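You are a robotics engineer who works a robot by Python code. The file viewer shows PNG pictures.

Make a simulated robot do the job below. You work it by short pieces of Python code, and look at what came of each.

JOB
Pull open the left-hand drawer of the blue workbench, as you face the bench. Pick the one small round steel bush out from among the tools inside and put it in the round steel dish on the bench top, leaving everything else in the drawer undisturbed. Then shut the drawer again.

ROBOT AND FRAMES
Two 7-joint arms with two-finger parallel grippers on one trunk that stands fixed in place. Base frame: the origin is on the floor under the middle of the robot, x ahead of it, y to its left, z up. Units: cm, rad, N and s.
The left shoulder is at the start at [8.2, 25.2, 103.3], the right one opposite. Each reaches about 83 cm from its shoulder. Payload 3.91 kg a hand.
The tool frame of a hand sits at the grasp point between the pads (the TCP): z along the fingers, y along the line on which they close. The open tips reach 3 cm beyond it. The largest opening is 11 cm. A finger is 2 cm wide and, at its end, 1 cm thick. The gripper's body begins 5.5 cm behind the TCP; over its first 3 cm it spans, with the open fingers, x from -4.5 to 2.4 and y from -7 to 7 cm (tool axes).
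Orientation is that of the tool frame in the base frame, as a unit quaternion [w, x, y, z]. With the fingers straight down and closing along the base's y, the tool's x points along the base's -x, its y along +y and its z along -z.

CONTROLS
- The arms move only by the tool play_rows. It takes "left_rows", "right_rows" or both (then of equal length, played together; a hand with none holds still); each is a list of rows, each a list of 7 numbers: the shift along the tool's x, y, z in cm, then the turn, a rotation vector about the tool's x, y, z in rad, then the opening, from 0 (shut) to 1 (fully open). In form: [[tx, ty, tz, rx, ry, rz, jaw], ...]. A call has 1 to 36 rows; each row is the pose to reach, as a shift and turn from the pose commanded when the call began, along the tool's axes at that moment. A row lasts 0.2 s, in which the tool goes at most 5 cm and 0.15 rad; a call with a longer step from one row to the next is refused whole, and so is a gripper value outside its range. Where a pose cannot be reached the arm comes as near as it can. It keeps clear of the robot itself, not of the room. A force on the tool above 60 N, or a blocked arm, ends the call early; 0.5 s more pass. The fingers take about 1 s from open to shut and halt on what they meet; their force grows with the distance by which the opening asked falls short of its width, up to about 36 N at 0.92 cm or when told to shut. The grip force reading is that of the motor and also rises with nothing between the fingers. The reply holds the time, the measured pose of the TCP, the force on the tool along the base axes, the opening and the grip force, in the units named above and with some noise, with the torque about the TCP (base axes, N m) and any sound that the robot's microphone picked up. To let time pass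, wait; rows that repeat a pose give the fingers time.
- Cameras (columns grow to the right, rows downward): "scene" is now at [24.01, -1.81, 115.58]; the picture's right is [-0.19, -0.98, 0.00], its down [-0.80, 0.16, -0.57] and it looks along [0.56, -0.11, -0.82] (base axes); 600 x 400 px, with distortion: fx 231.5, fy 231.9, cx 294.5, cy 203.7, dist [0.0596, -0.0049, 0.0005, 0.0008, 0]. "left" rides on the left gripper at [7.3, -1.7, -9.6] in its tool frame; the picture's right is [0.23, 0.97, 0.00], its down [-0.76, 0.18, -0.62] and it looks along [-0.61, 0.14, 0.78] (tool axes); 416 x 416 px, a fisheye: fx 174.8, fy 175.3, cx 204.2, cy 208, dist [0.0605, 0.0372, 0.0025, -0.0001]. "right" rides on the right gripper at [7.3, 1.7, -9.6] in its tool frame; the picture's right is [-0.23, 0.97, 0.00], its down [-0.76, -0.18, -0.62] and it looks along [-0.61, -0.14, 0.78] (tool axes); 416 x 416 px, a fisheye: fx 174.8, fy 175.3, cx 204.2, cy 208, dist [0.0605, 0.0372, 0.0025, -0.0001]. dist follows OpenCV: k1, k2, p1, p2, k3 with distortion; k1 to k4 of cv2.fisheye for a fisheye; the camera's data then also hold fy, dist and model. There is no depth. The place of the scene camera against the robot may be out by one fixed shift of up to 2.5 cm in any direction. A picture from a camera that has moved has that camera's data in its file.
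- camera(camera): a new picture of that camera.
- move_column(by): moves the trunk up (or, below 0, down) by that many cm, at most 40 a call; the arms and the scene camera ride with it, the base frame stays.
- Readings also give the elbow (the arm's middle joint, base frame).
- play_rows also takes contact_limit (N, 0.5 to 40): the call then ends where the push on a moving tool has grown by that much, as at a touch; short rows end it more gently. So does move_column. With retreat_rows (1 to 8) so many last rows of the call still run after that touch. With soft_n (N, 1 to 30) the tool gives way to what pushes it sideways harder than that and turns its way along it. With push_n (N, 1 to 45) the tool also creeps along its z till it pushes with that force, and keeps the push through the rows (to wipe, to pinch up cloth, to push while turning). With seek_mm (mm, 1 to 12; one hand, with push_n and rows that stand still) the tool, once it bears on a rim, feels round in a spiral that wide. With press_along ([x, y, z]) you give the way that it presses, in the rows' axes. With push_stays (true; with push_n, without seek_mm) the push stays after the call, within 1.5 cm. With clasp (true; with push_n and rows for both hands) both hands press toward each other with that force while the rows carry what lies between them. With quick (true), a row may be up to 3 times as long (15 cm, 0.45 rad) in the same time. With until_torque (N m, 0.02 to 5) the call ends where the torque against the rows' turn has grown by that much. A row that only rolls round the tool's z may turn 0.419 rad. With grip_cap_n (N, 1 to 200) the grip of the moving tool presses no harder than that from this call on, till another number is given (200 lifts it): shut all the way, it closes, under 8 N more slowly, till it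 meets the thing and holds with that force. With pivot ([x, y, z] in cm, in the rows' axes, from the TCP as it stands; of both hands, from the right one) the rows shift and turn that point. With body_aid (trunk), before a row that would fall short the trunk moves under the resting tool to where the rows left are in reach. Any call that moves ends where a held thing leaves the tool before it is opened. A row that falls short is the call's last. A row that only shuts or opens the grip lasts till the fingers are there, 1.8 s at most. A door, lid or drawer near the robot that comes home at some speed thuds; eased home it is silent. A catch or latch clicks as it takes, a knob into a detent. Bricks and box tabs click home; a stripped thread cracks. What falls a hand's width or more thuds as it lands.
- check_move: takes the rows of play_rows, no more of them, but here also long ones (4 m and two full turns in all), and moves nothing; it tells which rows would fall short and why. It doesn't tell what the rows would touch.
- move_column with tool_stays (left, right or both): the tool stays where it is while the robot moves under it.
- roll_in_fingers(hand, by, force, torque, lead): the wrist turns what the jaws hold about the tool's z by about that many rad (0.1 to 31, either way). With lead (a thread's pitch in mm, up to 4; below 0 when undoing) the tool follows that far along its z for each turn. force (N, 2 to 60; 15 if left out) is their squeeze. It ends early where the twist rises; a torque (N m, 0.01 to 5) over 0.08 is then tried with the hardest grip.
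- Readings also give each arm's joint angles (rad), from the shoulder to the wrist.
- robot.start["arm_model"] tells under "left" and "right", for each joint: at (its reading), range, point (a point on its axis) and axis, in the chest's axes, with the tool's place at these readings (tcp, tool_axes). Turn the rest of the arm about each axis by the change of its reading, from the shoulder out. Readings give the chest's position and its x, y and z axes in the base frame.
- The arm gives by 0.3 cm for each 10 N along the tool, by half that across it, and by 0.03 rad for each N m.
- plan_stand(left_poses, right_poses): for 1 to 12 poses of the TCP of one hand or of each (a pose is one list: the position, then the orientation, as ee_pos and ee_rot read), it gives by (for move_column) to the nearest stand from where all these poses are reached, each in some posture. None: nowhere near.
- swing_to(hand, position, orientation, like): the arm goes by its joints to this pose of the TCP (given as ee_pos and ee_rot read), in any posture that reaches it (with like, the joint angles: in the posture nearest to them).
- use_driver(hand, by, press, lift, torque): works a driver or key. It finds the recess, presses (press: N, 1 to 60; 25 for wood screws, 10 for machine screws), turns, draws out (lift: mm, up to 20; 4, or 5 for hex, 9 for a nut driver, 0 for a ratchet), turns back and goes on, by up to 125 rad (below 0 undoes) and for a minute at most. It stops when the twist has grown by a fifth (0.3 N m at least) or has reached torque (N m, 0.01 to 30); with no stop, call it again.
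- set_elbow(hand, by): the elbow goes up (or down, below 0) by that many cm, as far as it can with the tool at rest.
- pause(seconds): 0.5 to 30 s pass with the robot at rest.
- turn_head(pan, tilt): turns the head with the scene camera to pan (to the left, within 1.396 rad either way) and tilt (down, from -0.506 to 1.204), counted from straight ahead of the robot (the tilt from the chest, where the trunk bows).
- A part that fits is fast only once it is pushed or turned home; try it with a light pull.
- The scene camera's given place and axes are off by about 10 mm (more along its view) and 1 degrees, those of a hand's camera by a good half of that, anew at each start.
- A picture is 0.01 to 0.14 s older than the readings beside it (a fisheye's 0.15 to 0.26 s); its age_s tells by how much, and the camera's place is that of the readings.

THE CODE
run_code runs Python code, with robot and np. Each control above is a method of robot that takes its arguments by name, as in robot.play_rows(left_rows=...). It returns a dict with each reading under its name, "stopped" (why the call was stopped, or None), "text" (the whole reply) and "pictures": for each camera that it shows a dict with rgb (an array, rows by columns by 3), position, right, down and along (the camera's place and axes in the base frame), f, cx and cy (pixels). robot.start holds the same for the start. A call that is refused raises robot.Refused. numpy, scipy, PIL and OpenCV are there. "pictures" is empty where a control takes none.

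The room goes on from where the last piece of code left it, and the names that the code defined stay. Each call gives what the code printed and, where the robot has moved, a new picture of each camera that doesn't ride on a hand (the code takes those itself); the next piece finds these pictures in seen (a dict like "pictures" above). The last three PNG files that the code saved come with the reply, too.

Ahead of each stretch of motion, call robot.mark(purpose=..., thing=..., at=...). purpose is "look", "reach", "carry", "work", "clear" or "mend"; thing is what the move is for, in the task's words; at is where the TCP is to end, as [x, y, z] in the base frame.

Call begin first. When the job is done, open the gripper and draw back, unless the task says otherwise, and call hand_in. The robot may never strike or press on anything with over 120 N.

Request:
begin()

```text
The code runs in /workdir/runs/start0.
clock: 0.0
left_ee_pos: [51.62, 3.66, 108.6]
left_ee_rot: [-0.001, -0.001, 1.0, 0.0]
left_contact_force: [-0.3, 0.7, -0.4]
left_wrist_torque: [0.02, 0.0, 0.0]
left_opening: 10.99
left_finger_force: 0.2
left_joint angles: [2.457, 0.19, -1.236, 1.325, -1.363, 2.011, -1.909]
left_elbow: [39.69, 28.46, 113.81]
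right_ee_pos: [42.8, -34.33, 118.95]
right_ee_rot: [0.0, 0.0, 1.0, 0.001]
right_contact_force: [0.7, 0.1, 0.1]
right_wrist_torque: [-0.01, -0.01, -0.01]
right_opening: 11.0
right_finger_force: 0.0
right_joint angles: [0.353, 2.386, 0.716, 1.559, 2.389, -1.841, 0.508]
right_elbow: [16.35, -46.6, 127.42]
trunk travel left (down, up): [-29.4, 22.0]
chest position: [6.56, 0.05, 104.49]
chest axes: [[0.8298, -0.0002, -0.5581], [0.0002, 1.0, 0.0], [0.5581, -0.0001, 0.8298]]
head pan, tilt: [-0.192, 0.96]
at 0 s; pictures: scene
```

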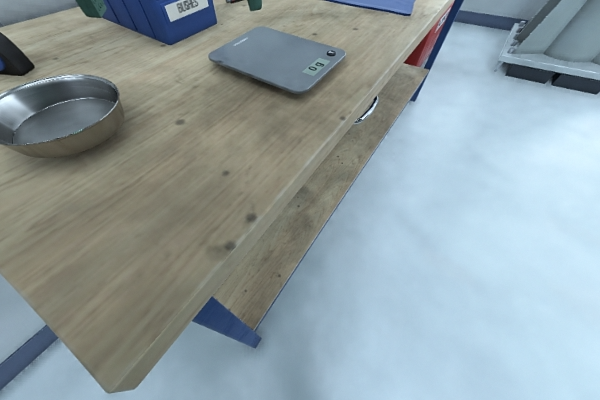

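```python
from PIL import Image
import cv2, json
print(robot.start.keys())
print(robot.start['arm_model'])
P={}
for c in ['scene','left','right']:
    r=robot.camera(camera=c)
    p=r['pictures'][c]; P[c]=p
    print({k:v for k,v in p.items() if k!='rgb'})
    Image.fromarray(p['rgb']).resize((p['rgb'].shape[1]*2,p['rgb'].shape[0]*2),Image.LANCZOS).save(c+'.png')
print(r['text'])
```

```text
dict_keys(['stopped', 'text', 'clock', 'left_ee_pos', 'left_ee_rot', 'left_contact_force', 'left_wrist_torque', 'left_opening', 'left_finger_force', 'left_joint angles', 'left_elbow', 'right_ee_pos', 'right_ee_rot', 'right_contact_force', 'right_wrist_torque', 'right_opening', 'right_finger_force', 'right_joint angles', 'right_elbow', 'trunk travel left (down, up)', 'chest position', 'chest axes', 'head pan, tilt', 'pictures', 'arm_model'])
{'left': {'at': [2.45707, 0.19007, -1.23499, 1.32453, -1.3631, 2.00992, -1.90974], 'range': [[-1.15192, 2.96706], [-0.40143, 2.56563], [-2.56563, 2.56563], [0.03491, 2.51327], [-2.86234, 2.86234], [-2.00713, 2.00713], [-3.00197, 3.00197]], 'point': [[2.0, 18.2, 0.0], [2.0, 25.2, 0.0], [8.2, 27.09, 7.6], [22.24, 28.71, 26.36], [24.28, 21.55, 33.45], [24.55, 3.73, 44.34], [27.62, 3.72, 39.78]], 'axis': [[0.0, -1.0, 0.0], [-0.7747, 0.0, 0.6323], [-0.6209, -0.1889, -0.7608], [0.7708, -0.3236, -0.5487], [-0.0131, 0.8531, -0.5216], [0.7822, 0.3337, 0.5261], [-0.5582, 0.0003, 0.8297]], 'slides': [False, False, False, False, False, False, False], 'tcp': [35.16, 3.72, 28.58], 'tool_axes': [[-0.8297, -0.0013, -0.5582], [-0.0009, 1.0, -0.001], [0.5582, -0.0003, -0.8297]]}, 'right': {'at': [0.35291, 2.38552, 0.71524, 1.55858, 2.38883, -1.84045, 0.50789], 'range': [[-1.15192, 2.96706], [-0.40143, 2.56563], [-2.56563, 2.56563], [0.03491, 2.51327], [-2.86234, 2.86234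], [-2.00713, 2.00713], [-3.00197, 3.00197]], 'point': [[2.0, -18.2, 0.0], [2.0, -25.2, 0.0], [-0.51, -32.05, 6.82], [-4.71, -46.6, 24.77], [-0.08, -44.07, 33.59], [11.4, -34.28, 48.03], [14.48, -34.28, 43.47]], 'axis': [[0.0, -1.0, 0.0], [-0.9384, 0.0, -0.3457], [-0.2515, -0.686, 0.6827], [-0.7944, 0.5493, 0.2593], [0.5498, 0.4687, 0.6914], [0.4031, -0.8739, 0.2718], [0.5587, -0.0002, -0.8294]], 'slides': [False, False, False, False, False, False, False], 'tcp': [22.02, -34.28, 32.28], 'tool_axes': [[-0.8294, 0.0002, -0.5587], [0.0003, 1.0, 0.0], [0.5587, -0.0002, -0.8294]]}}
{'position': array([ 24.01,  -1.81, 115.58]), 'right': array([-0.1907, -0.9816,  0.    ]), 'down': array([-0.804 ,  0.1562, -0.5737]), 'along': array([ 0.5632, -0.1094, -0.8191]), 'f': 231.5, 'cx': 294.5, 'cy': 203.7, 'fy': 231.9, 'dist': array([ 0.0596, -0.0049,  0.0005,  0.0008,  0.    ]), 'model': 'radial', 'age_s': 0.045}
{'position': array([ 44.48,   1.96, 118.12]), 'right': array([-2.279e-01,  9.737e-01, -4.000e-04]), 'down': array([0.7613, 0.1785, 0.6232]), 'along': array([ 0.607 ,  0.1417, -0.782 ]), 'f': 174.8, 'cx': 204.2, 'cy': 208.0, 'fy': 175.3, 'dist': array([ 0.0605,  0.0372,  0.0025, -0.0001]), 'model': 'fisheye', 'age_s': 0.208}
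{'position': array([ 35.62, -32.62, 128.46]), 'right': array([ 0.226 ,  0.9741, -0.0012]), 'down': array([ 0.7616, -0.1759,  0.6237]), 'along': array([ 0.6073, -0.1419, -0.7817]), 'f': 174.8, 'cx': 204.2, 'cy': 208.0, 'fy': 175.3, 'dist': array([ 0.0605,  0.0372,  0.0025, -0.0001]), 'model': 'fisheye', 'age_s': 0.172}
taken
at 0 s; pictures: scene.png, left.png, right.png
```

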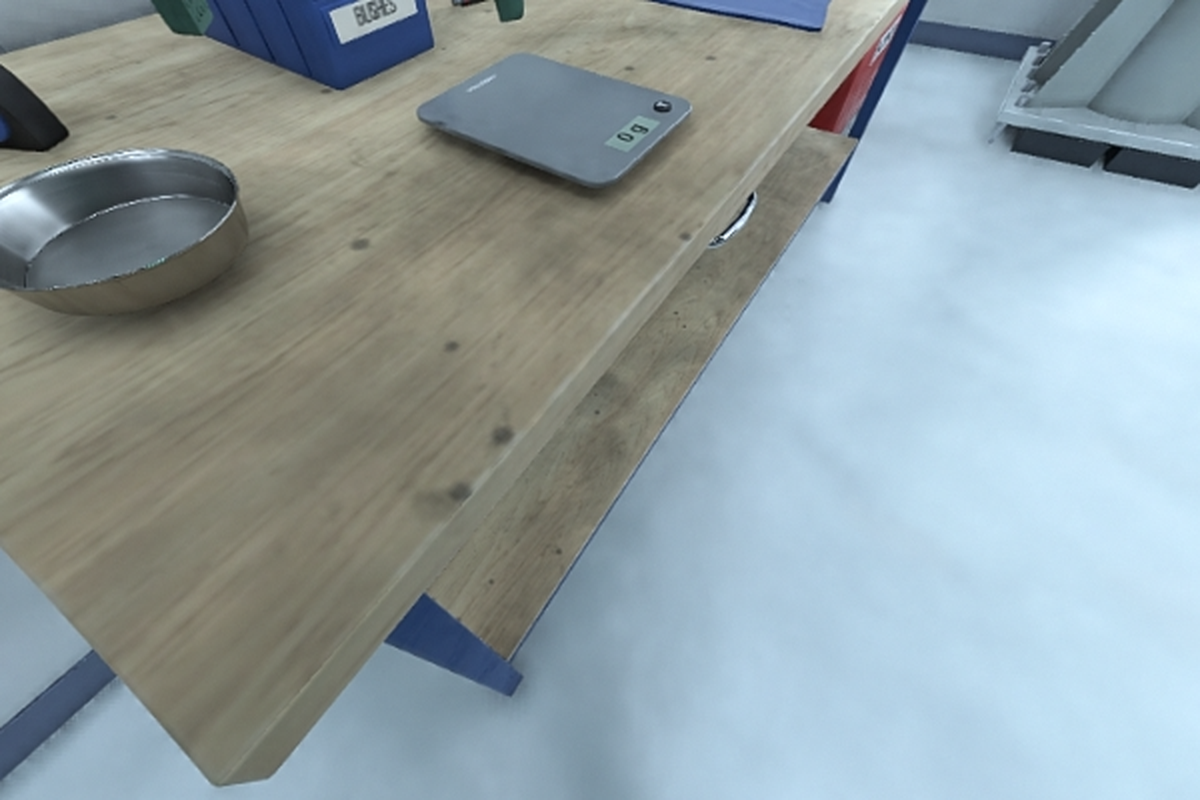

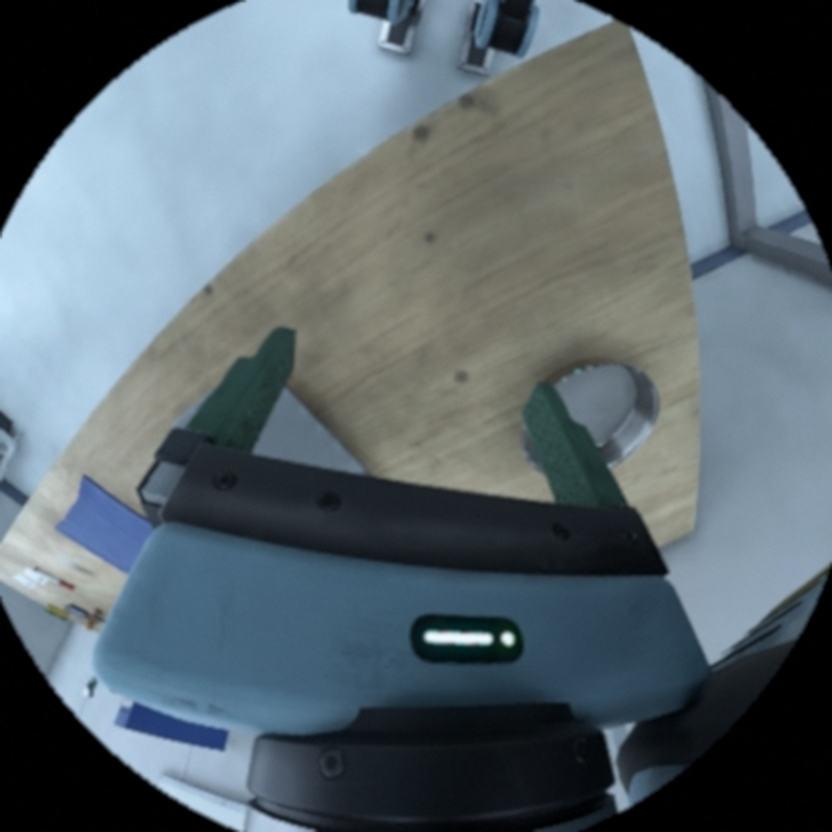

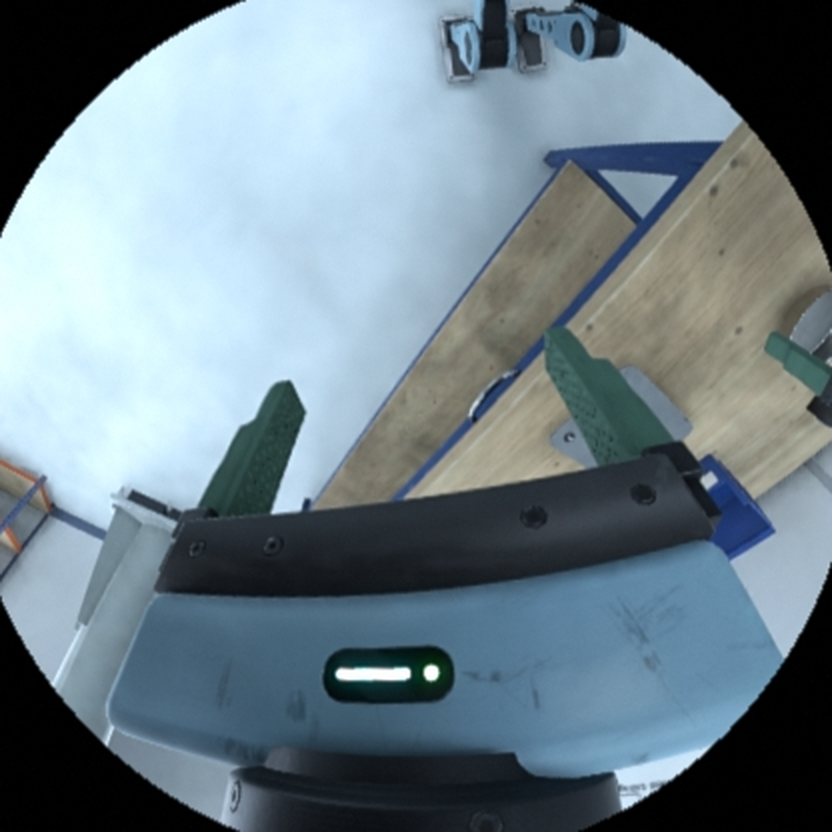

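```python
from scipy.spatial.transform import Rotation as Rot
def ray(p,u,v):
    K=np.array([[p['f'],0,p['cx']],[0,p.get('fy',p['f']),p['cy']],[0,0,1.]])
    pt=np.array([[[u,v]]],float)
    if p.get('model')=='fisheye':
        xd=(u-p['cx'])/p['f']; yd=(v-p['cy'])/p['fy']; td=np.hypot(xd,yd); k=p['dist']; t=td
        for i in range(30):
            f=t*(1+k[0]*t**2+k[1]*t**4+k[2]*t**6+k[3]*t**8)-td
            df=1+3*k[0]*t**2+5*k[1]*t**4+7*k[2]*t**6+9*k[3]*t**8
            t-=f/df
        s=np.sin(t)/max(td,1e-9); c=np.array([xd*s,yd*s,np.cos(t)])
    else:
        x,y=cv2.undistortPoints(pt,K,np.array(p['dist']))[0,0]; c=np.array([x,y,1.])
    d=c[0]*np.array(p['right'])+c[1]*np.array(p['down'])+c[2]*np.array(p['along'])
    return np.array(p['position'],float),d/np.linalg.norm(d)
def proj(p,X):
    X=np.atleast_2d(np.array(X,float))-np.array(p['position'])
    c=np.stack([X@np.array(p['right']),X@np.array(p['down']),X@np.array(p['along'])],1)
    k=p['dist']
    if p.get('model')=='fisheye':
        r=np.hypot(c[:,0],c[:,1]); t=np.arctan2(r,c[:,2]); td=t*(1+k[0]*t**2+k[1]*t**4+k[2]*t**6+k[3]*t**8)
        x=c[:,0]/np.maximum(r,1e-9)*td; y=c[:,1]/np.maximum(r,1e-9)*td
    else:
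        a=c[:,0]/c[:,2]; b=c[:,1]/c[:,2]; r2=a*a+b*b; g=1+k[0]*r2+k[1]*r2**2+k[4]*r2**3
        x=a*g+2*k[2]*a*b+k[3]*(r2+2*a*a); y=b*g+k[2]*(r2+2*b*b)+2*k[3]*a*b
    return np.stack([x*p['f']+p['cx'],y*p['fy']+p['cy']],1)
def tri(obs):
    A=np.zeros((3,3)); b=np.zeros(3); R=[ray(*o) for o in obs]
    for o,d in R:
        M=np.eye(3)-np.outer(d,d); A+=M; b+=M@o
    X=np.linalg.solve(A,b)
    return X,[round(float(np.linalg.norm(np.cross(X-o,d))),2) for o,d in R]
def onz(p,u,v,z):
    o,d=ray(p,u,v); return o+d*(z-o[2])/d[2]
def crop(p,box,s,name):
    im=Image.fromarray(p['rgb']).crop(box); im.resize((im.width*s,im.height*s),Image.BICUBIC).save(name)
np.set_printoptions(precision=2,suppress=True)
h=lambda a:((a[0]+.5)/2-.5,(a[1]+.5)/2-.5)
S=dict(A=(503,435),B=(459,492),C=(452,346),D=(360,244),E=(685,237))
L=dict(A=(421,132),B=(466,101),C=(430,237),D=(461,377),E=(208,289))
R=dict(A=(716,191),B=(737,162),C=(721,252),D=(739,331),E=(590,327))
P0=P
for k in S:
    print(k,tri([(P['scene'],*h(S[k])),(P['left'],*h(L[k])),(P['right'],*h(R[k]))]),tri([(P['left'],*h(L[k])),(P['right'],*h(R[k]))]),tri([(P['left'],*h(L[k])),(P['scene'],*h(S[k]))]))
print(tri([(P['scene'],*h((218,785))),(P['left'],*h((627,22)))]))
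crop(P['scene'],(330,75,410,145),12,'a.png')
crop(P['right'],(215,160,295,230),12,'b.png')
crop(P['scene'],(380,0,500,120),8,'c.png')
```

```text
A (array([41.21,  1.61, 89.88]), [1.01, 0.61, 0.52]) (array([41.41,  2.16, 89.98]), [0.14, 0.14]) (array([41.47,  1.48, 88.5 ]), [0.66, 0.66])
B (array([38.08,  4.45, 89.43]), [0.93, 0.53, 0.68]) (array([38.38,  4.69, 90.  ]), [0.32, 0.32]) (array([38.27,  4.44, 87.62]), [0.38, 0.38])
C (array([48.73,  4.13, 90.25]), [0.49, 0.47, 0.1]) (array([48.83,  4.65, 89.71]), [0.02, 0.02]) (array([48.84,  4.14, 90.14]), [0.47, 0.47])
D (array([60.13, 10.3 , 91.18]), [0.37, 0.3, 0.33]) (array([60.43, 10.68, 90.37]), [0.12, 0.12]) (array([59.26, 10.06, 92.2 ]), [0.04, 0.04])
E (array([ 56.09, -14.66,  91.04]), [1.65, 1.61, 0.06]) (array([ 56.83, -13.81,  89.35]), [0.13, 0.13]) (array([ 56.3 , -14.82,  90.81]), [1.62, 1.62])
(array([26.37, 16.43, 84.42]), [0.36, 0.36])
at 0 s; pictures: a.png, b.png, c.png
```

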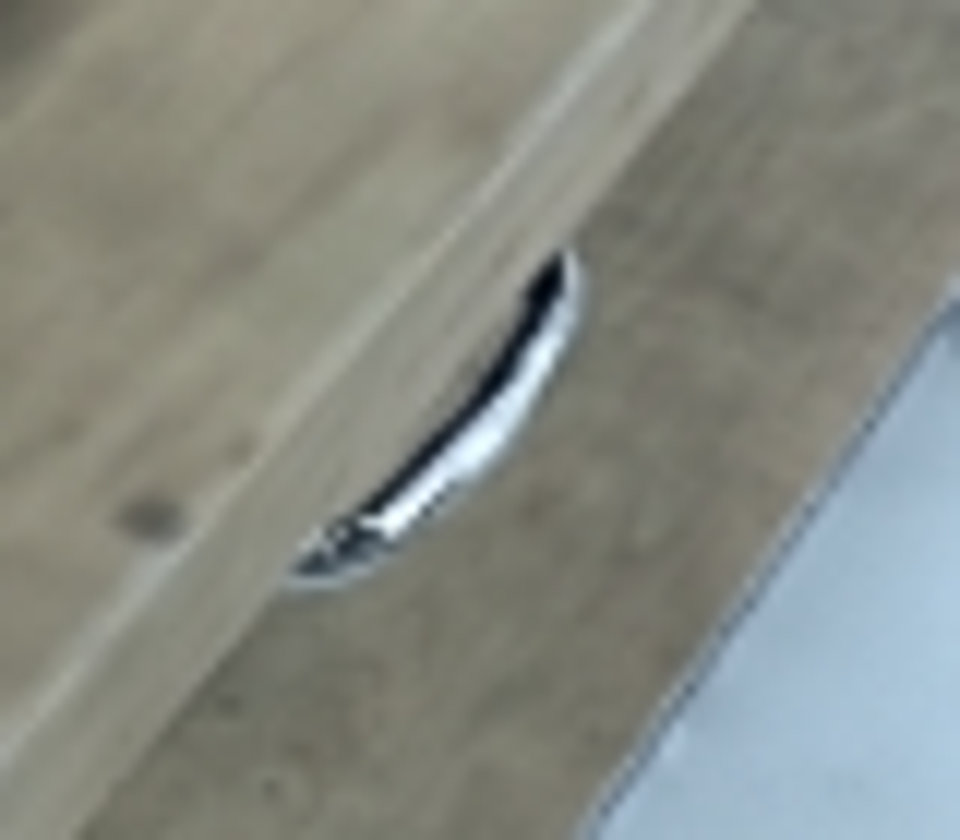

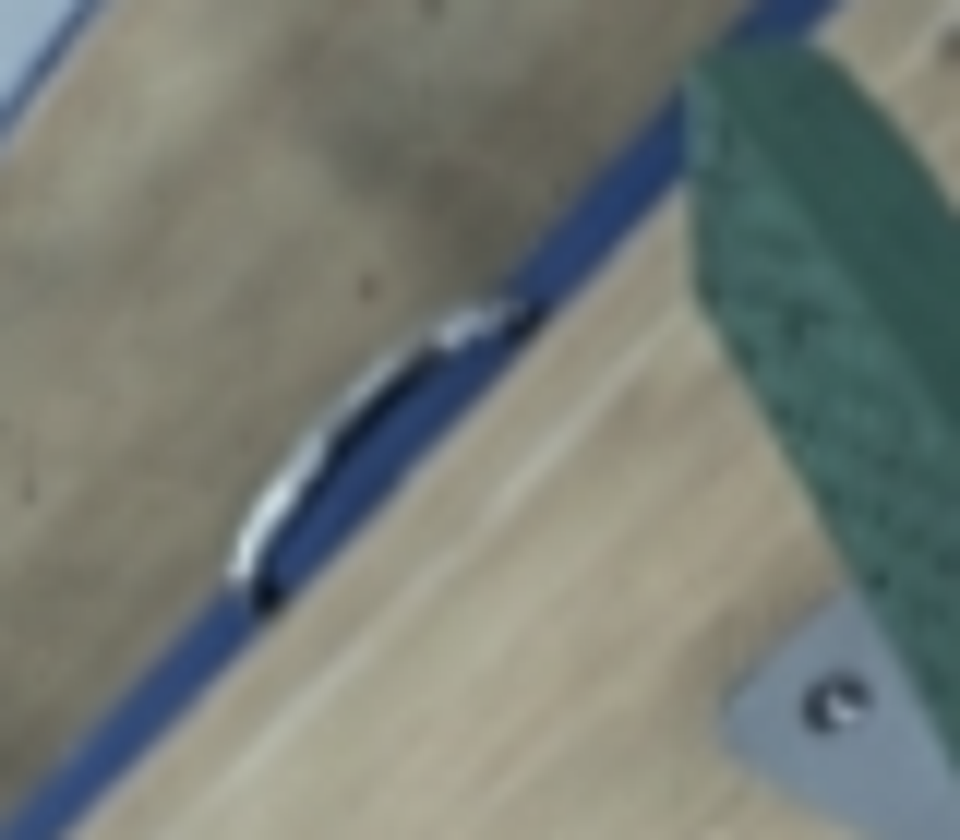

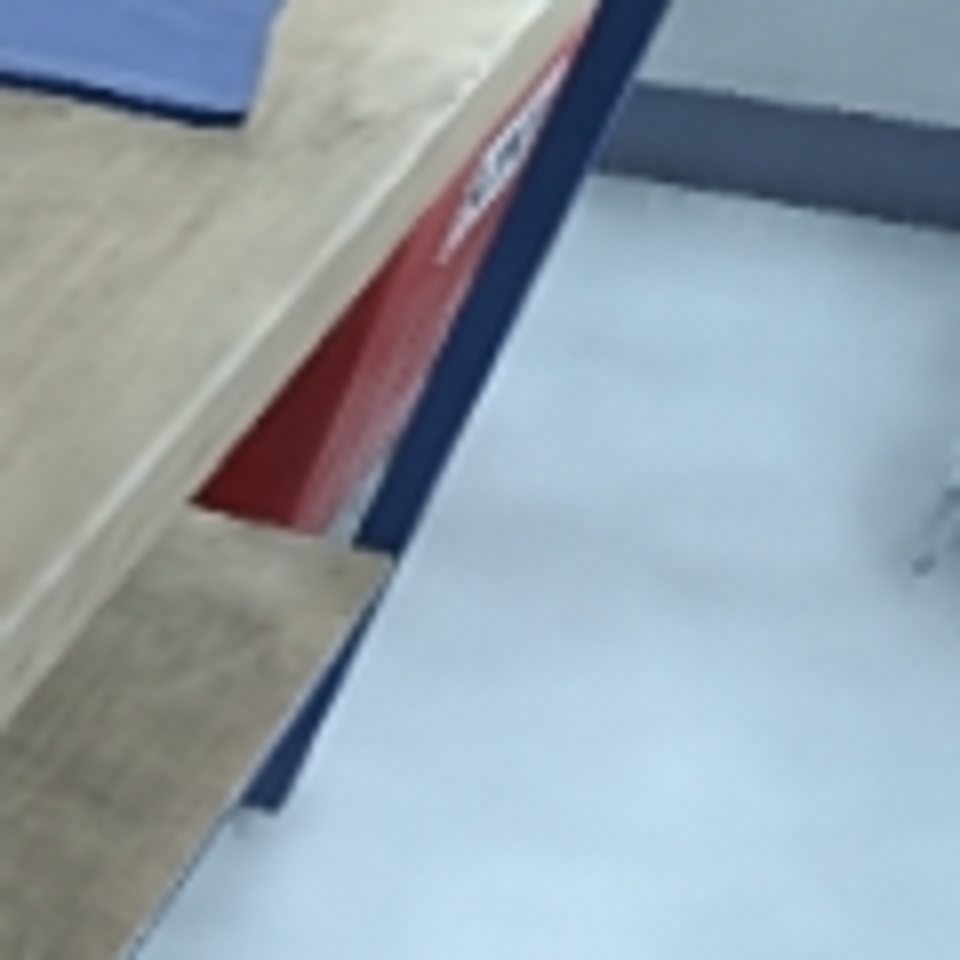

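```python
from scipy.optimize import least_squares
W={k:onz(P['left'],*h(L[k]),89.9) for k in L}
W['K']=onz(P['left'],*h((627,22)),89.9); S['K']=(218,785)
print(W)
def adj(p,x):
    q=dict(p); M=Rot.from_rotvec(x[3:6]).as_matrix()
    q['position']=np.array(p['position'])+x[:3]
    for k in ['right','down','along']: q[k]=M@np.array(p[k])
    return q
def res(x):
    q=adj(P['scene'],x)
    return np.concatenate([(proj(q,W[k])[0]-h(S[k]))/1.5 for k in W]+[x[:3]/1.5,x[3:]/0.017])
o=least_squares(res,np.zeros(6)); print(o.x[:3],np.degrees(o.x[3:]),o.fun)
xs=o.x; Sc=adj(P['scene'],xs)
for a in [(218,785),(440,535),(600,342),(700,223),(800,110),(890,8)]: print('edge',onz(Sc,*h(a),89.9))
for a in [(560,44),(440,106),(320,186),(220,272),(120,382),(50,470)]: print('edgeL',onz(P['left'],*h(a),89.9))
print('legs',onz(Sc,*h((513,696)),0),onz(Sc,*h((830,202)),0),onz(P['right'],*h((546,160)),0))
for a,b in [((330+300/12,75+575/12),(215+500/12,160+315/12)),((330+560/12,75+255/12),(215+255/12,160+585/12)),((330+485/12,75+430/12),(215+335/12,160+430/12))]:
    print(tri([(Sc,a[0]-.5,a[1]-.5),(P['right'],b[0]-.5,b[1]-.5)]))
for z in [78,80,82]:
    print(z,[onz(P['right'],215+a/12-.5,160+b/12-.5,z) for a,b in [(535,315),(335,430),(265,605)]])
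for z in [93,94,95]:
    print(z,[onz(Sc,*h(a),z) for a in [(240,190),(150,150),(20,182),(30,290),(150,268)]])
    print(z,[onz(P['left'],*h(a),z) for a in [(660,405),(605,363),(523,430),(610,470)]])
```

```text
{'A': array([41.53,  2.12, 89.9 ]), 'B': array([38.67,  4.6 , 89.9 ]), 'C': array([48.81,  4.63, 89.9 ]), 'D': array([60.56, 10.82, 89.9 ]), 'E': array([ 56.46, -13.47,  89.9 ]), 'K': array([29.47, 13.76, 89.9 ])}
[ 3.58  2.04 -3.56] [ 0.41  0.5  -1.36] [ 0.52  0.76  1.08  0.49 -0.08  0.67 -0.6   0.4   0.07 -0.52 -0.95 -1.17
  2.39  1.36 -2.37  0.42  0.52 -1.39]
edge [29.35 13.63 89.9 ]
edge [36.73  5.77 89.9 ]
edge [47.28 -4.65 89.9 ]
edge [ 57.66 -15.07  89.9 ]
edge [ 72.27 -30.38  89.9 ]
edge [ 92.74 -51.81  89.9 ]
edgeL [32.87  9.7  89.9 ]
edgeL [39.48  2.97 89.9 ]
edgeL [46.71 -4.29 89.9 ]
edgeL [ 54.74 -12.23  89.9 ]
edgeL [ 69.03 -26.27  89.9 ]
edgeL [ 91.34 -49.1   89.9 ]
legs [37.13 14.64  0.  ] [ 180.19 -132.18    0.  ] [39.39 13.29  0.  ]
(array([ 68.69, -22.38,  78.82]), [0.09, 0.09])
(array([ 76.2 , -30.46,  79.52]), [0.1, 0.1])
(array([ 71.76, -27.36,  78.86]), [0.08, 0.08])
78 [array([ 69.55, -21.13,  78.  ]), array([ 72.3 , -27.31,  78.  ]), array([ 78.46, -30.12,  78.  ])]
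80 [array([ 68.2 , -21.58,  80.  ]), array([ 70.84, -27.52,  80.  ]), array([ 76.76, -30.22,  80.  ])]
82 [array([ 66.86, -22.04,  82.  ]), array([ 69.39, -27.73,  82.  ]), array([ 75.06, -30.32,  82.  ])]
93 [array([63.7 , 17.46, 93.  ]), array([70.18, 24.52, 93.  ]), array([66.9, 31.3, 93. ]), array([55.05, 26.53, 93.  ]), array([55.94, 20.98, 93.  ])]
93 [array([56.61, 31.33, 93.  ]), array([54.09, 22.11, 93.  ]), array([63.07, 17.75, 93.  ]), array([66.38, 31.23, 93.  ])]
94 [array([61.8 , 16.56, 94.  ]), array([67.94, 23.24, 94.  ]), array([64.83, 29.67, 94.  ]), array([53.6 , 25.15, 94.  ]), array([54.45, 19.89, 94.  ])]
94 [array([56.13, 30.16, 94.  ]), array([53.71, 21.31, 94.  ]), array([62.33, 17.12, 94.  ]), array([65.51, 30.07, 94.  ])]
95 [array([59.9 , 15.65, 95.  ]), array([65.7 , 21.96, 95.  ]), array([62.77, 28.03, 95.  ]), array([52.16, 23.77, 95.  ]), array([52.96, 18.8 , 95.  ])]
95 [array([55.65, 28.99, 95.  ]), array([53.32, 20.51, 95.  ]), array([61.59, 16.49, 95.  ]), array([64.64, 28.9 , 95.  ])]
at 0 s; pictures: none, as the robot has not moved
```

```python
robot.mark(purpose="look",thing="left-hand drawer of the blue workbench",at=[42.8,-34.3,118.9])
r=robot.turn_head(pan=-0.62,tilt=0.68); print(r['text'])
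p=robot.camera(camera='scene')['pictures']['scene']; S1=p
print({k:v for k,v in p.items() if k!='rgb'})
crop(p,(0,0,600,400),2,'a.png')
```

```text
clock: 1.3
left_ee_pos: [51.62, 3.67, 108.6]
left_ee_rot: [-0.001, -0.001, 1.0, 0.0]
left_contact_force: [0.0, 0.6, 0.3]
left_wrist_torque: [0.02, 0.0, 0.03]
left_opening: 10.99
left_finger_force: 0.1
left_joint angles: [2.457, 0.19, -1.236, 1.325, -1.363, 2.011, -1.909]
left_elbow: [39.69, 28.46, 113.81]
right_ee_pos: [42.8, -34.32, 118.95]
right_ee_rot: [0.0, 0.0, 1.0, 0.001]
right_contact_force: [0.1, 0.1, -0.4]
right_wrist_torque: [0.0, -0.02, 0.01]
right_opening: 11.0
right_finger_force: 0.1
right_joint angles: [0.353, 2.386, 0.716, 1.559, 2.389, -1.84, 0.508]
right_elbow: [16.35, -46.6, 127.42]
trunk travel left (down, up): [-29.4, 22.0]
chest position: [6.56, 0.05, 104.49]
chest axes: [[0.8298, 0.0, -0.5581], [0.0, 1.0, 0.0], [0.5581, 0.0, 0.8298]]
head pan, tilt: [-0.62, 0.682]
{'position': array([ 24.18,  -6.78, 118.54]), 'right': array([-0.58, -0.81,  0.  ]), 'down': array([-0.51,  0.37, -0.78]), 'along': array([ 0.63, -0.45, -0.63]), 'f': 231.5, 'cx': 294.5, 'cy': 203.7, 'fy': 231.9, 'dist': array([ 0.06, -0.  ,  0.  ,  0.  ,  0.  ]), 'model': 'radial', 'age_s': 0.036}
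at 1 s; pictures: scene, a.png
```

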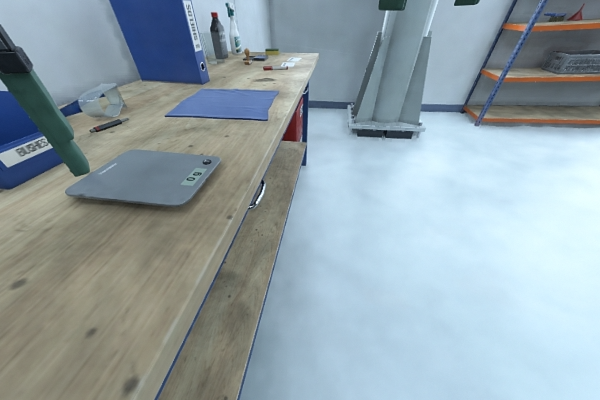

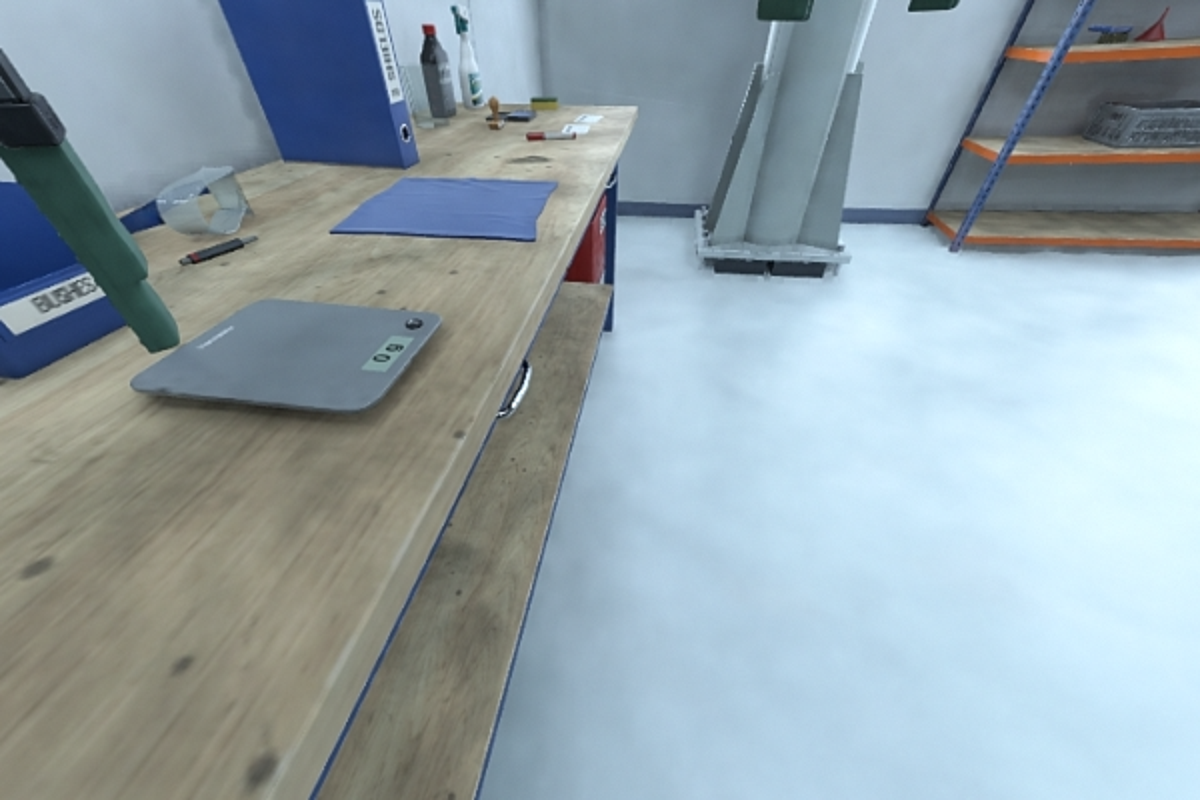

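```python
n=np.array([1,1,0])/2**.5   # into the bench
e=np.array([1,-1,0])/2**.5  # to the right as one faces it
up=np.array([0,0,1.])
def B(s,d,z): return e*s+n*d+up*z
def toB(X): return np.array([X@e,X@n,X[2]])
def q_of(M):
    x,y,z,w=Rot.from_matrix(M).as_quat(); return [w,x,y,z]
def M_of(q): return Rot.from_quat([q[1],q[2],q[3],q[0]]).as_matrix()
def frame(z,x):
    z=np.array(z,float); z/=np.linalg.norm(z); x=np.array(x,float); x=x-z*(x@z); x/=np.linalg.norm(x)
    return np.stack([x,np.cross(z,x),z],1)
def pose(p,M): return [float(a) for a in list(p)+q_of(M)]
H=np.array([71.8,-27,79]); print(toB(H))
for tilt in [0,0.3]:
  for sg in [1,-1]:
    M=frame(n*np.cos(tilt)-up*np.sin(tilt),e*sg)
    r=robot.plan_stand(right_poses=[pose(H-n*d,M) for d in [1,12,25,35]])
    print(tilt,sg,r['text'])
Md=frame([0,0,-1],[-1,0,0])
for hand in ['left','right']:
  for pt in [B(70,15,76),B(55,15,76),B(85,15,76),[60,24,93]]:
    r=robot.plan_stand(**{hand+'_poses':[pose(pt,Md)]}); print(hand,pt,r['text'])
for t in [0.3,0.5,0.7,0.9]:
    r=robot.plan_stand(right_poses=[pose([60,24,93],frame(n*np.sin(t)-up*np.cos(t),-n))]); print(t,r['text'])
```

```text
[69.86 31.68 79.  ]
0 1 by: -10.0
0 -1 by: -10.0
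0.3 1 by: -10.0
0.3 -1 by: -10.0
left [ 60.1  -38.89  76.  ] by: None
left [ 49.5  -28.28  76.  ] by: None
left [ 70.71 -49.5   76.  ] by: None
left [60, 24, 93] by: 0.0
right [ 60.1  -38.89  76.  ] by: -10.0
right [ 49.5  -28.28  76.  ] by: 0.0
right [ 70.71 -49.5   76.  ] by: None
right [60, 24, 93] by: None
0.3 by: None
0.5 by: None
0.7 by: None
0.9 by: 10.0
at 1 s; pictures: scene
```

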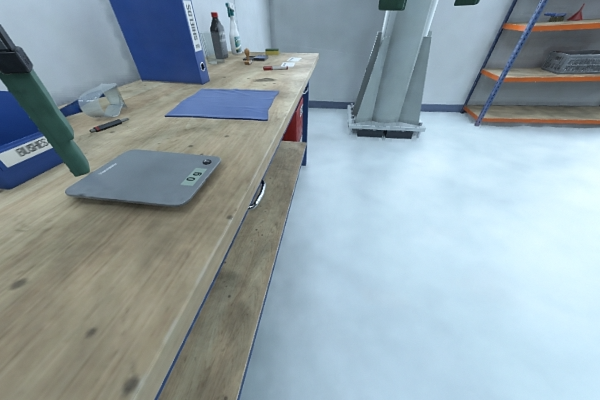

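```python
AM=robot.start['arm_model']
def state():
    r=robot.camera(camera='scene'); return r
last=robot.start
def chest(r): return np.array(r['chest position']),np.array(r['chest axes']).T
def fk(hand,q,ch):
    m=AM[hand]; Rm=np.eye(3); t=np.zeros(3); pts=[]
    for i in range(7):
        a=np.array(m['axis'][i]); a=a/np.linalg.norm(a); p=np.array(m['point'][i])
        pts.append(Rm@p+t)
        Ri=Rot.from_rotvec(a*(q[i]-m['at'][i])).as_matrix()
        t=t+Rm@(p-Ri@p); Rm=Rm@Ri
    tcp=Rm@np.array(m['tcp'])+t; T=Rm@np.array(m['tool_axes']).T
    c,C=ch
    return c+C@tcp,C@T,[c+C@p for p in pts]
ch=chest(last)
for hd in ['left','right']:
    a=fk(hd,last[hd+'_joint angles'],ch); print(a[0],a[1],np.array(a[2]))
def ik(hand,p,M,q0,ch,w=0.02,mg=0.03):
    rg=np.array(AM[hand]['range']); lo=rg[:,0]+mg; hi=rg[:,1]-mg
    q0=np.clip(q0,lo+1e-4,hi-1e-4)
    def f(q):
        a,T,_=fk(hand,q,ch)
        return np.concatenate([a-p,20*Rot.from_matrix(T@M.T).as_rotvec(),w*(q-q0)])
    o=least_squares(f,q0,bounds=(lo,hi),max_nfev=60); return o.x,np.linalg.norm(o.fun[:6])
def rows_to(p0,M0,way):
    return [[float(v) for v in list(M0.T@(np.array(p)-p0))+list(Rot.from_matrix(M0.T@M).as_rotvec())+[j]] for p,M,j in way]
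p0=np.array(last['right_ee_pos']); M0=M_of(last['right_ee_rot'])
for tilt in [0,0.25,0.5]:
  for sg in [1,-1]:
    M=frame(n*np.cos(tilt)-up*np.sin(tilt),e*sg)
    way=[(H-M[:,2]*14,M,.5),(H-M[:,2]*1.5,M,.5),(H-n*15,M,.5),(H-n*25,M,.5),(H-n*35,M,.5)]
    try: print(tilt,sg,robot.check_move(right_rows=rows_to(p0,M0,way))['text'])
    except Exception as ex: print(ex)
    q=np.array(last['right_joint angles'])
    for p,MM,j in way:
        q,er=ik('right',p,MM,q,ch); print('   ',q,round(er,2),fk('right',q,ch)[2][3])
```

```text
[ 51.68   3.78 108.55] [[-1. -0. -0.]
 [-0.  1.  0.]
 [ 0.  0. -1.]] [[  8.22  18.25 103.37]
 [  8.22  25.25 103.37]
 [ 17.61  27.14 106.22]
 [ 39.73  28.75 113.95]
 [ 45.38  21.58 118.68]
 [ 51.68   3.75 127.55]
 [ 51.68   3.75 122.05]]
[ 42.82 -34.21 119.  ] [[-1. -0.  0.]
 [-0.  1. -0.]
 [-0. -0. -1.]] [[  8.22 -18.15 103.37]
 [  8.21 -25.15 103.37]
 [  9.94 -32.   110.44]
 [ 16.47 -46.54 127.69]
 [ 25.23 -44.   132.42]
 [ 42.8  -34.19 138.  ]
 [ 42.81 -34.2  132.5 ]]
0 1 every row is in reach
    [-0.96  2.13  0.68  1.37  1.13  0.97 -1.14] 0.0 [ 27.39 -52.45 101.44]
    [-1.08  2.41  0.85  1.14  1.23  0.85 -1.1 ] 0.0 [ 34.1  -45.8   98.88]
    [-0.99  2.08  0.74  1.38  1.07  0.95 -1.12] 0.0 [ 26.23 -53.19 100.99]
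    [-0.92  1.87  0.65  1.43  0.89  1.05 -1.04] 0.0 [ 19.79 -56.45 101.64]
    [-0.89  1.68  0.61  1.37  0.7   1.2  -0.93] 0.0 [ 13.63 -58.06 101.41]
0 -1 right hand would fall short: row 1, 2, 3, 4, 5 (row 1: joint 1, 5 at its end (1 is at the shoulder); short by 9.3 cm and 0.367 rad; another posture of the arm reaches the last pose; with body_aid the robot looks for a place from which the rows are in reach)
    [ 0.93  0.89 -0.39  1.37  2.63 -0.71 -0.15] 0.0 [ 17.97 -50.37  83.74]
    [ 1.24  0.65 -0.59  1.14  2.48 -0.64 -0.1 ] 0.0 [ 26.78 -43.89  82.86]
    [ 0.89  0.9  -0.36  1.38  2.63 -0.72 -0.15] 0.0 [ 17.27 -50.65  83.76]
    [ 0.58  1.02 -0.1   1.43  2.76 -0.87 -0.23] 0.0 [ 10.94 -53.43  85.79]
    [ 0.26  1.07  0.2   1.37  2.83 -1.08 -0.28] 0.0 [  5.96 -54.55  87.65]
0.25 1 every row is in reach
    [-0.64  2.08  0.53  1.53  0.93  0.64 -0.92] 0.0 [ 25.72 -53.4  106.83]
    [-0.92  2.38  0.78  1.25  1.06  0.58 -0.93] 0.0 [ 33.83 -46.6  102.74]
    [-0.79  2.05  0.63  1.48  0.89  0.67 -0.95] 0.0 [ 25.33 -53.84 104.19]
    [-0.63  1.82  0.48  1.53  0.64  0.77 -0.84] 0.0 [ 18.   -57.09 104.14]
    [-0.61  1.53  0.6   1.49  0.21  0.9  -0.58] 0.0 [  9.39 -58.47 101.17]
0.25 -1 right hand would fall short: row 1, 2, 3, 4, 5 (row 1: joint 1, 5 at its end (1 is at the shoulder); short by 3.2 cm and 0.122 rad; another posture of the arm reaches the last pose; with body_aid the robot looks for a place from which the rows are in reach)
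    [-1.12  1.89  1.38  1.6   2.83 -0.38  0.1 ] 3.17 [ 21.21 -55.84 100.91]
    [-1.12  2.23  1.33  1.36  2.83 -0.26  0.17] 3.85 [ 30.67 -49.58  99.42]
    [-1.12  1.88  1.31  1.6   2.83 -0.37  0.08] 4.43 [ 20.98 -55.92 100.76]
    [-1.12  1.65  1.3   1.66  2.83 -0.52 -0.01] 4.92 [ 13.61 -58.09 101.78]
    [ 0.05  1.27  0.25  1.49  2.83 -0.91 -0.22] 0.0 [  5.99 -57.19  94.13]
0.5 1 right hand would fall short: row 4, 5 (row 4: joint 1, 7 at its end (1 is at the shoulder); short by 6.4 cm and 0.017 rad; another posture of the arm reaches the last pose; with body_aid the robot looks for a place from which the rows are in reach)
    [-0.34  2.26  0.26  1.58  0.8   0.5  -0.6 ] 0.0 [ 27.32 -50.43 113.98]
    [-0.74  2.46  0.58  1.28  0.86  0.44 -0.6 ] 0.0 [ 34.99 -44.72 107.45]
    [-0.56  2.14  0.41  1.54  0.72  0.49 -0.7 ] 0.0 [ 26.53 -52.62 108.56]
    [-0.29  1.92  0.15  1.61  0.49  0.59 -0.63] 0.0 [ 19.26 -56.25 108.6 ]
    [ 0.09  1.91 -0.4   1.58  0.56  0.82 -0.76] 0.0 [ 15.52 -56.89 110.86]
0.5 -1 every row is in reach
    [-0.72  1.97  0.96  1.58  2.83 -0.4   0.23] 0.0 [ 23.37 -54.85 105.63]
    [-1.06  2.28  1.23  1.28  2.83 -0.34  0.22] 0.0 [ 31.92 -48.53 100.54]
    [-1.09  1.92  1.26  1.54  2.83 -0.42  0.07] 0.0 [ 21.96 -55.5  100.83]
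    [-1.12  1.68  1.27  1.61  2.83 -0.55 -0.02] 0.25 [ 14.52 -57.92 101.57]
    [-0.72  1.47  0.87  1.58  2.83 -0.76 -0.13] 0.0 [  7.8  -58.5  101.27]
at 1 s; pictures: scene
```

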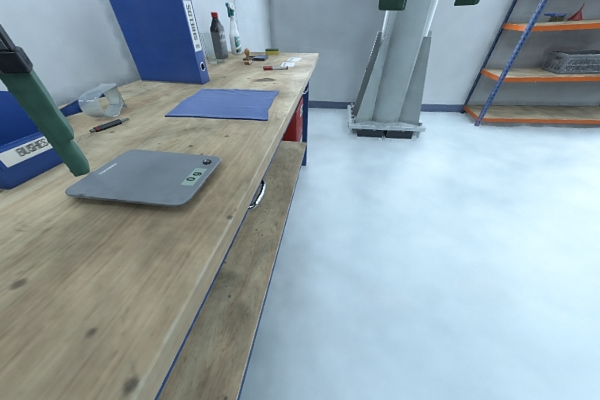

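```python
Mh=frame(n,-e)
pre=H-n*11
q0=np.array(last['right_joint angles'])
for seed in [[0.93,0.89,-0.39,1.37,2.63,-0.71,-0.15],[1.1,0.8,-0.6,1.37,2.3,-0.71,0.]]:
    q1,er=ik('right',pre,Mh,np.array(seed),ch); print(q1,er)
    for t in np.linspace(0,1,7):
        a,T,pts=fk('right',q0+(q1-q0)*t,ch); print(round(t,2),toB(a),toB(pts[5]),pts[3])
```

```text
[ 1.01  0.84 -0.45  1.33  2.59 -0.68 -0.13] 3.7064965173481364e-06
0.0 [ 54.47   6.09 119.  ] [ 54.44   6.09 138.  ] [ 16.47 -46.54 127.69]
0.17 [ 61.5    1.83 115.85] [ 63.54  -4.89 133.5 ] [ 13.23 -52.59 121.76]
0.33 [ 67.59  -1.04 110.31] [ 70.3  -13.42 124.46] [ 11.27 -56.65 114.08]
0.5 [ 72.2   -1.26 102.66] [ 74.51 -17.44 112.32] [ 11.01 -58.38 105.46]
0.67 [74.62  2.22 93.85] [ 75.97 -15.95  99.24] [ 12.57 -57.63  96.84]
0.83 [74.06  9.75 85.41] [74.47 -9.12 87.5 ] [ 15.75 -54.45  89.19]
1.0 [69.86 20.68 79.  ] [69.85  1.68 79.  ] [ 20.04 -49.1   83.29]
[ 0.98  0.8  -0.37  1.33  2.47 -0.71 -0.06] 9.581716000025515e-06
0.0 [ 54.47   6.09 119.  ] [ 54.44   6.09 138.  ] [ 16.47 -46.54 127.69]
0.17 [ 61.68   1.71 115.86] [ 63.51  -4.97 133.55] [ 13.28 -52.71 121.57]
0.33 [ 67.88  -1.29 110.21] [ 70.27 -13.54 124.53] [ 11.33 -56.79 113.66]
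0.5 [ 72.48  -1.57 102.38] [ 74.49 -17.61 112.37] [ 11.06 -58.41 104.8 ]
0.67 [74.81  1.93 93.47] [ 75.96 -16.13  99.25] [ 12.59 -57.44  95.98]
0.83 [74.14  9.58 85.09] [74.47 -9.27 87.47] [ 15.71 -53.95  88.17]
1.0 [69.86 20.68 79.  ] [69.85  1.68 79.  ] [ 19.89 -48.21  82.19]
at 1 s; pictures: none, as the robot has not moved
```

```python
def show(r,hand='right'):
    global last
    last=r
    print('stopped',r['stopped'],'| t',r['clock'],'| pos',r[hand+'_ee_pos'],'B',toB(np.array(r[hand+'_ee_pos'])),'| rot',r[hand+'_ee_rot'],'| F',r[hand+'_contact_force'],'| T',r[hand+'_wrist_torque'],'| open',r[hand+'_opening'],r[hand+'_finger_force'],'| q',r[hand+'_joint angles'],'| elbow',r[hand+'_elbow'],'| chest',r['chest position'])
    ex=[k for k in r if k not in robot.start]
    if ex: print({k:r[k] for k in ex})
robot.mark(purpose="reach",thing="handle of the left-hand drawer",at=[float(v) for v in pre])
r=robot.swing_to(hand='right',position=[float(v) for v in pre],orientation=[float(v) for v in q_of(Mh)],like=[1.01,0.84,-0.45,1.33,2.59,-0.68,-0.13]); show(r)
R1=robot.camera(camera='right')['pictures']['right']
R1=robot.camera(camera='right')['pictures']['right']
crop(R1,(0,0,416,416),2,'a.png')
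```

```text
stopped None | t 5.3 | pos [64.01, -34.71, 79.04] B [69.81 20.72 79.04] | rot [0.27, 0.27, 0.654, 0.653] | F [-0.5, -0.7, -0.5] | T [0.01, 0.02, -0.02] | open 11.0 0.0 | q [1.014, 0.843, -0.459, 1.33, 2.59, -0.684, -0.131] | elbow [20.03, -49.17, 83.41] | chest [6.56, 0.05, 104.49]
at 5 s; pictures: scene, a.png
```

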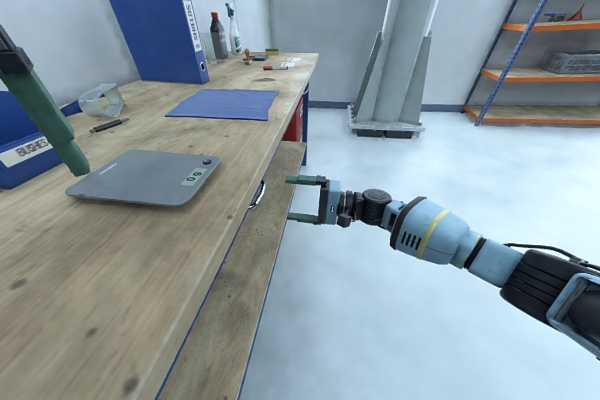

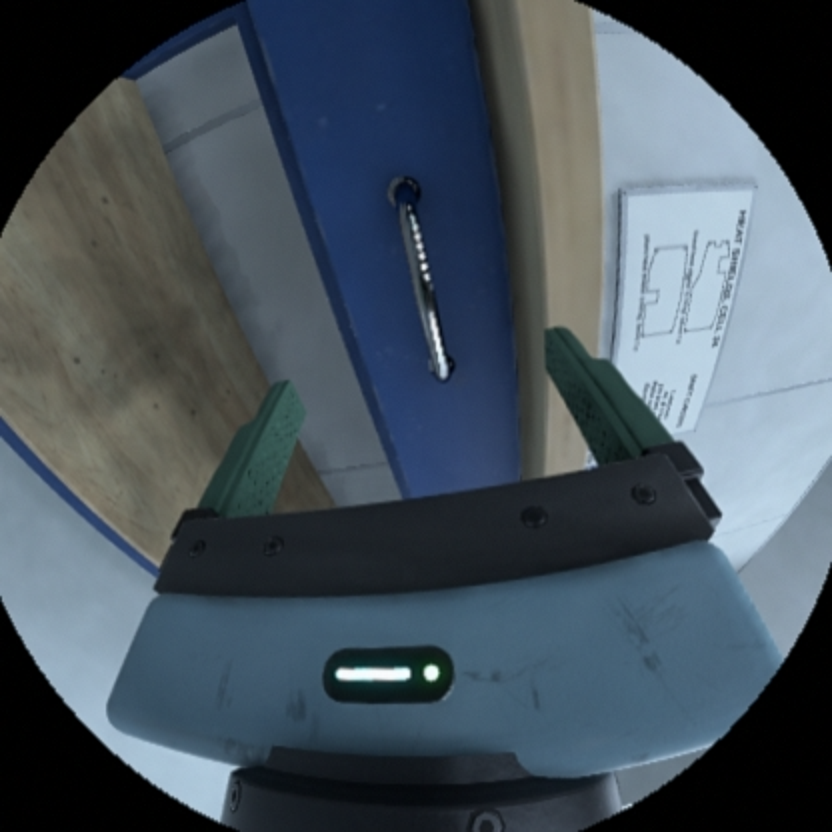

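```python
def ond(p,u,v,d):
    o,r_=ray(p,u,v); return o+r_*(d-o@n)/(r_@n)
for d in [33,34,35,36]:
    print(d,[toB(ond(R1,*h(a),d)) for a in [(404,191),(441,366)]],'face top/bot',[toB(ond(R1,*h(a),d)) for a in [(505,250),(330,250),(316,250)]])
for d in [30,31,32]:
    print(d,[toB(ond(R1,*h(a),d)) for a in [(420,270),(428,310)]],'top',[toB(ond(R1,*h(a),d)) for a in [(602,200),(543,200),(600,100),(531,100)]])
for z in [78,79,80]:
    print(z,[toB(onz(P0['right'],215+a/12-.5,160+b/12-.5,z)) for a,b in [(535,315),(345,425),(265,605)]])
S2=seen['scene']
crop(S2,(230,150,350,240),9,'a.png')
crop(R1,(160,70,280,210),7,'b.png')
tp=np.array(last['right_ee_pos'])
print(proj(S2,[tp+n*3+up*6,tp+n*3-up*6]))
```

```text
33 [array([63.57, 33.  , 79.91]), array([75.59, 33.  , 79.78])] face top/bot [array([68.2, 33. , 85.2]), array([65.82, 33.  , 74.7 ]), array([65.57, 33.  , 73.85])]
34 [array([63.62, 34.  , 79.88]), array([76.18, 34.  , 79.75])] face top/bot [array([68.45, 34.  , 85.42]), array([65.97, 34.  , 74.44]), array([65.71, 34.  , 73.55])]
35 [array([63.66, 35.  , 79.86]), array([76.77, 35.  , 79.72])] face top/bot [array([68.71, 35.  , 85.64]), array([66.11, 35.  , 74.18]), array([65.84, 35.  , 73.25])]
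36 [array([63.7 , 36.  , 79.84]), array([77.36, 36.  , 79.69])] face top/bot [array([68.96, 36.  , 85.85]), array([66.26, 36.  , 73.92]), array([65.97, 36.  , 72.95])]
30 [array([67.64, 30.  , 79.86]), array([70.01, 30.  , 79.81])] top [array([65.47, 30.  , 90.15]), array([65.13, 30.  , 86.85]), array([60.58, 30.  , 90.27]), array([60.3 , 30.  , 86.79])]
31 [array([67.9 , 31.  , 79.83]), array([70.4 , 31.  , 79.78])] top [array([65.62, 31.  , 90.67]), array([65.26, 31.  , 87.19]), array([60.47, 31.  , 90.79]), array([60.17, 31.  , 87.12])]
32 [array([68.17, 32.  , 79.8 ]), array([70.79, 32.  , 79.75])] top [array([65.77, 32.  , 91.18]), array([65.39, 32.  , 87.53]), array([60.36, 32.  , 91.31]), array([60.05, 32.  , 87.46])]
78 [array([64.12, 34.24, 78.  ]), array([70.13, 31.95, 78.  ]), array([76.78, 34.18, 78.  ])]
79 [array([63.8, 33.6, 79. ]), array([69.7 , 31.36, 79.  ]), array([76.21, 33.54, 79.  ])]
80 [array([63.49, 32.97, 80.  ]), array([69.27, 30.77, 80.  ]), array([75.65, 32.91, 80.  ])]
[[281.41 184.35]
 [282.89 218.88]]
at 5 s; pictures: a.png, b.png
```

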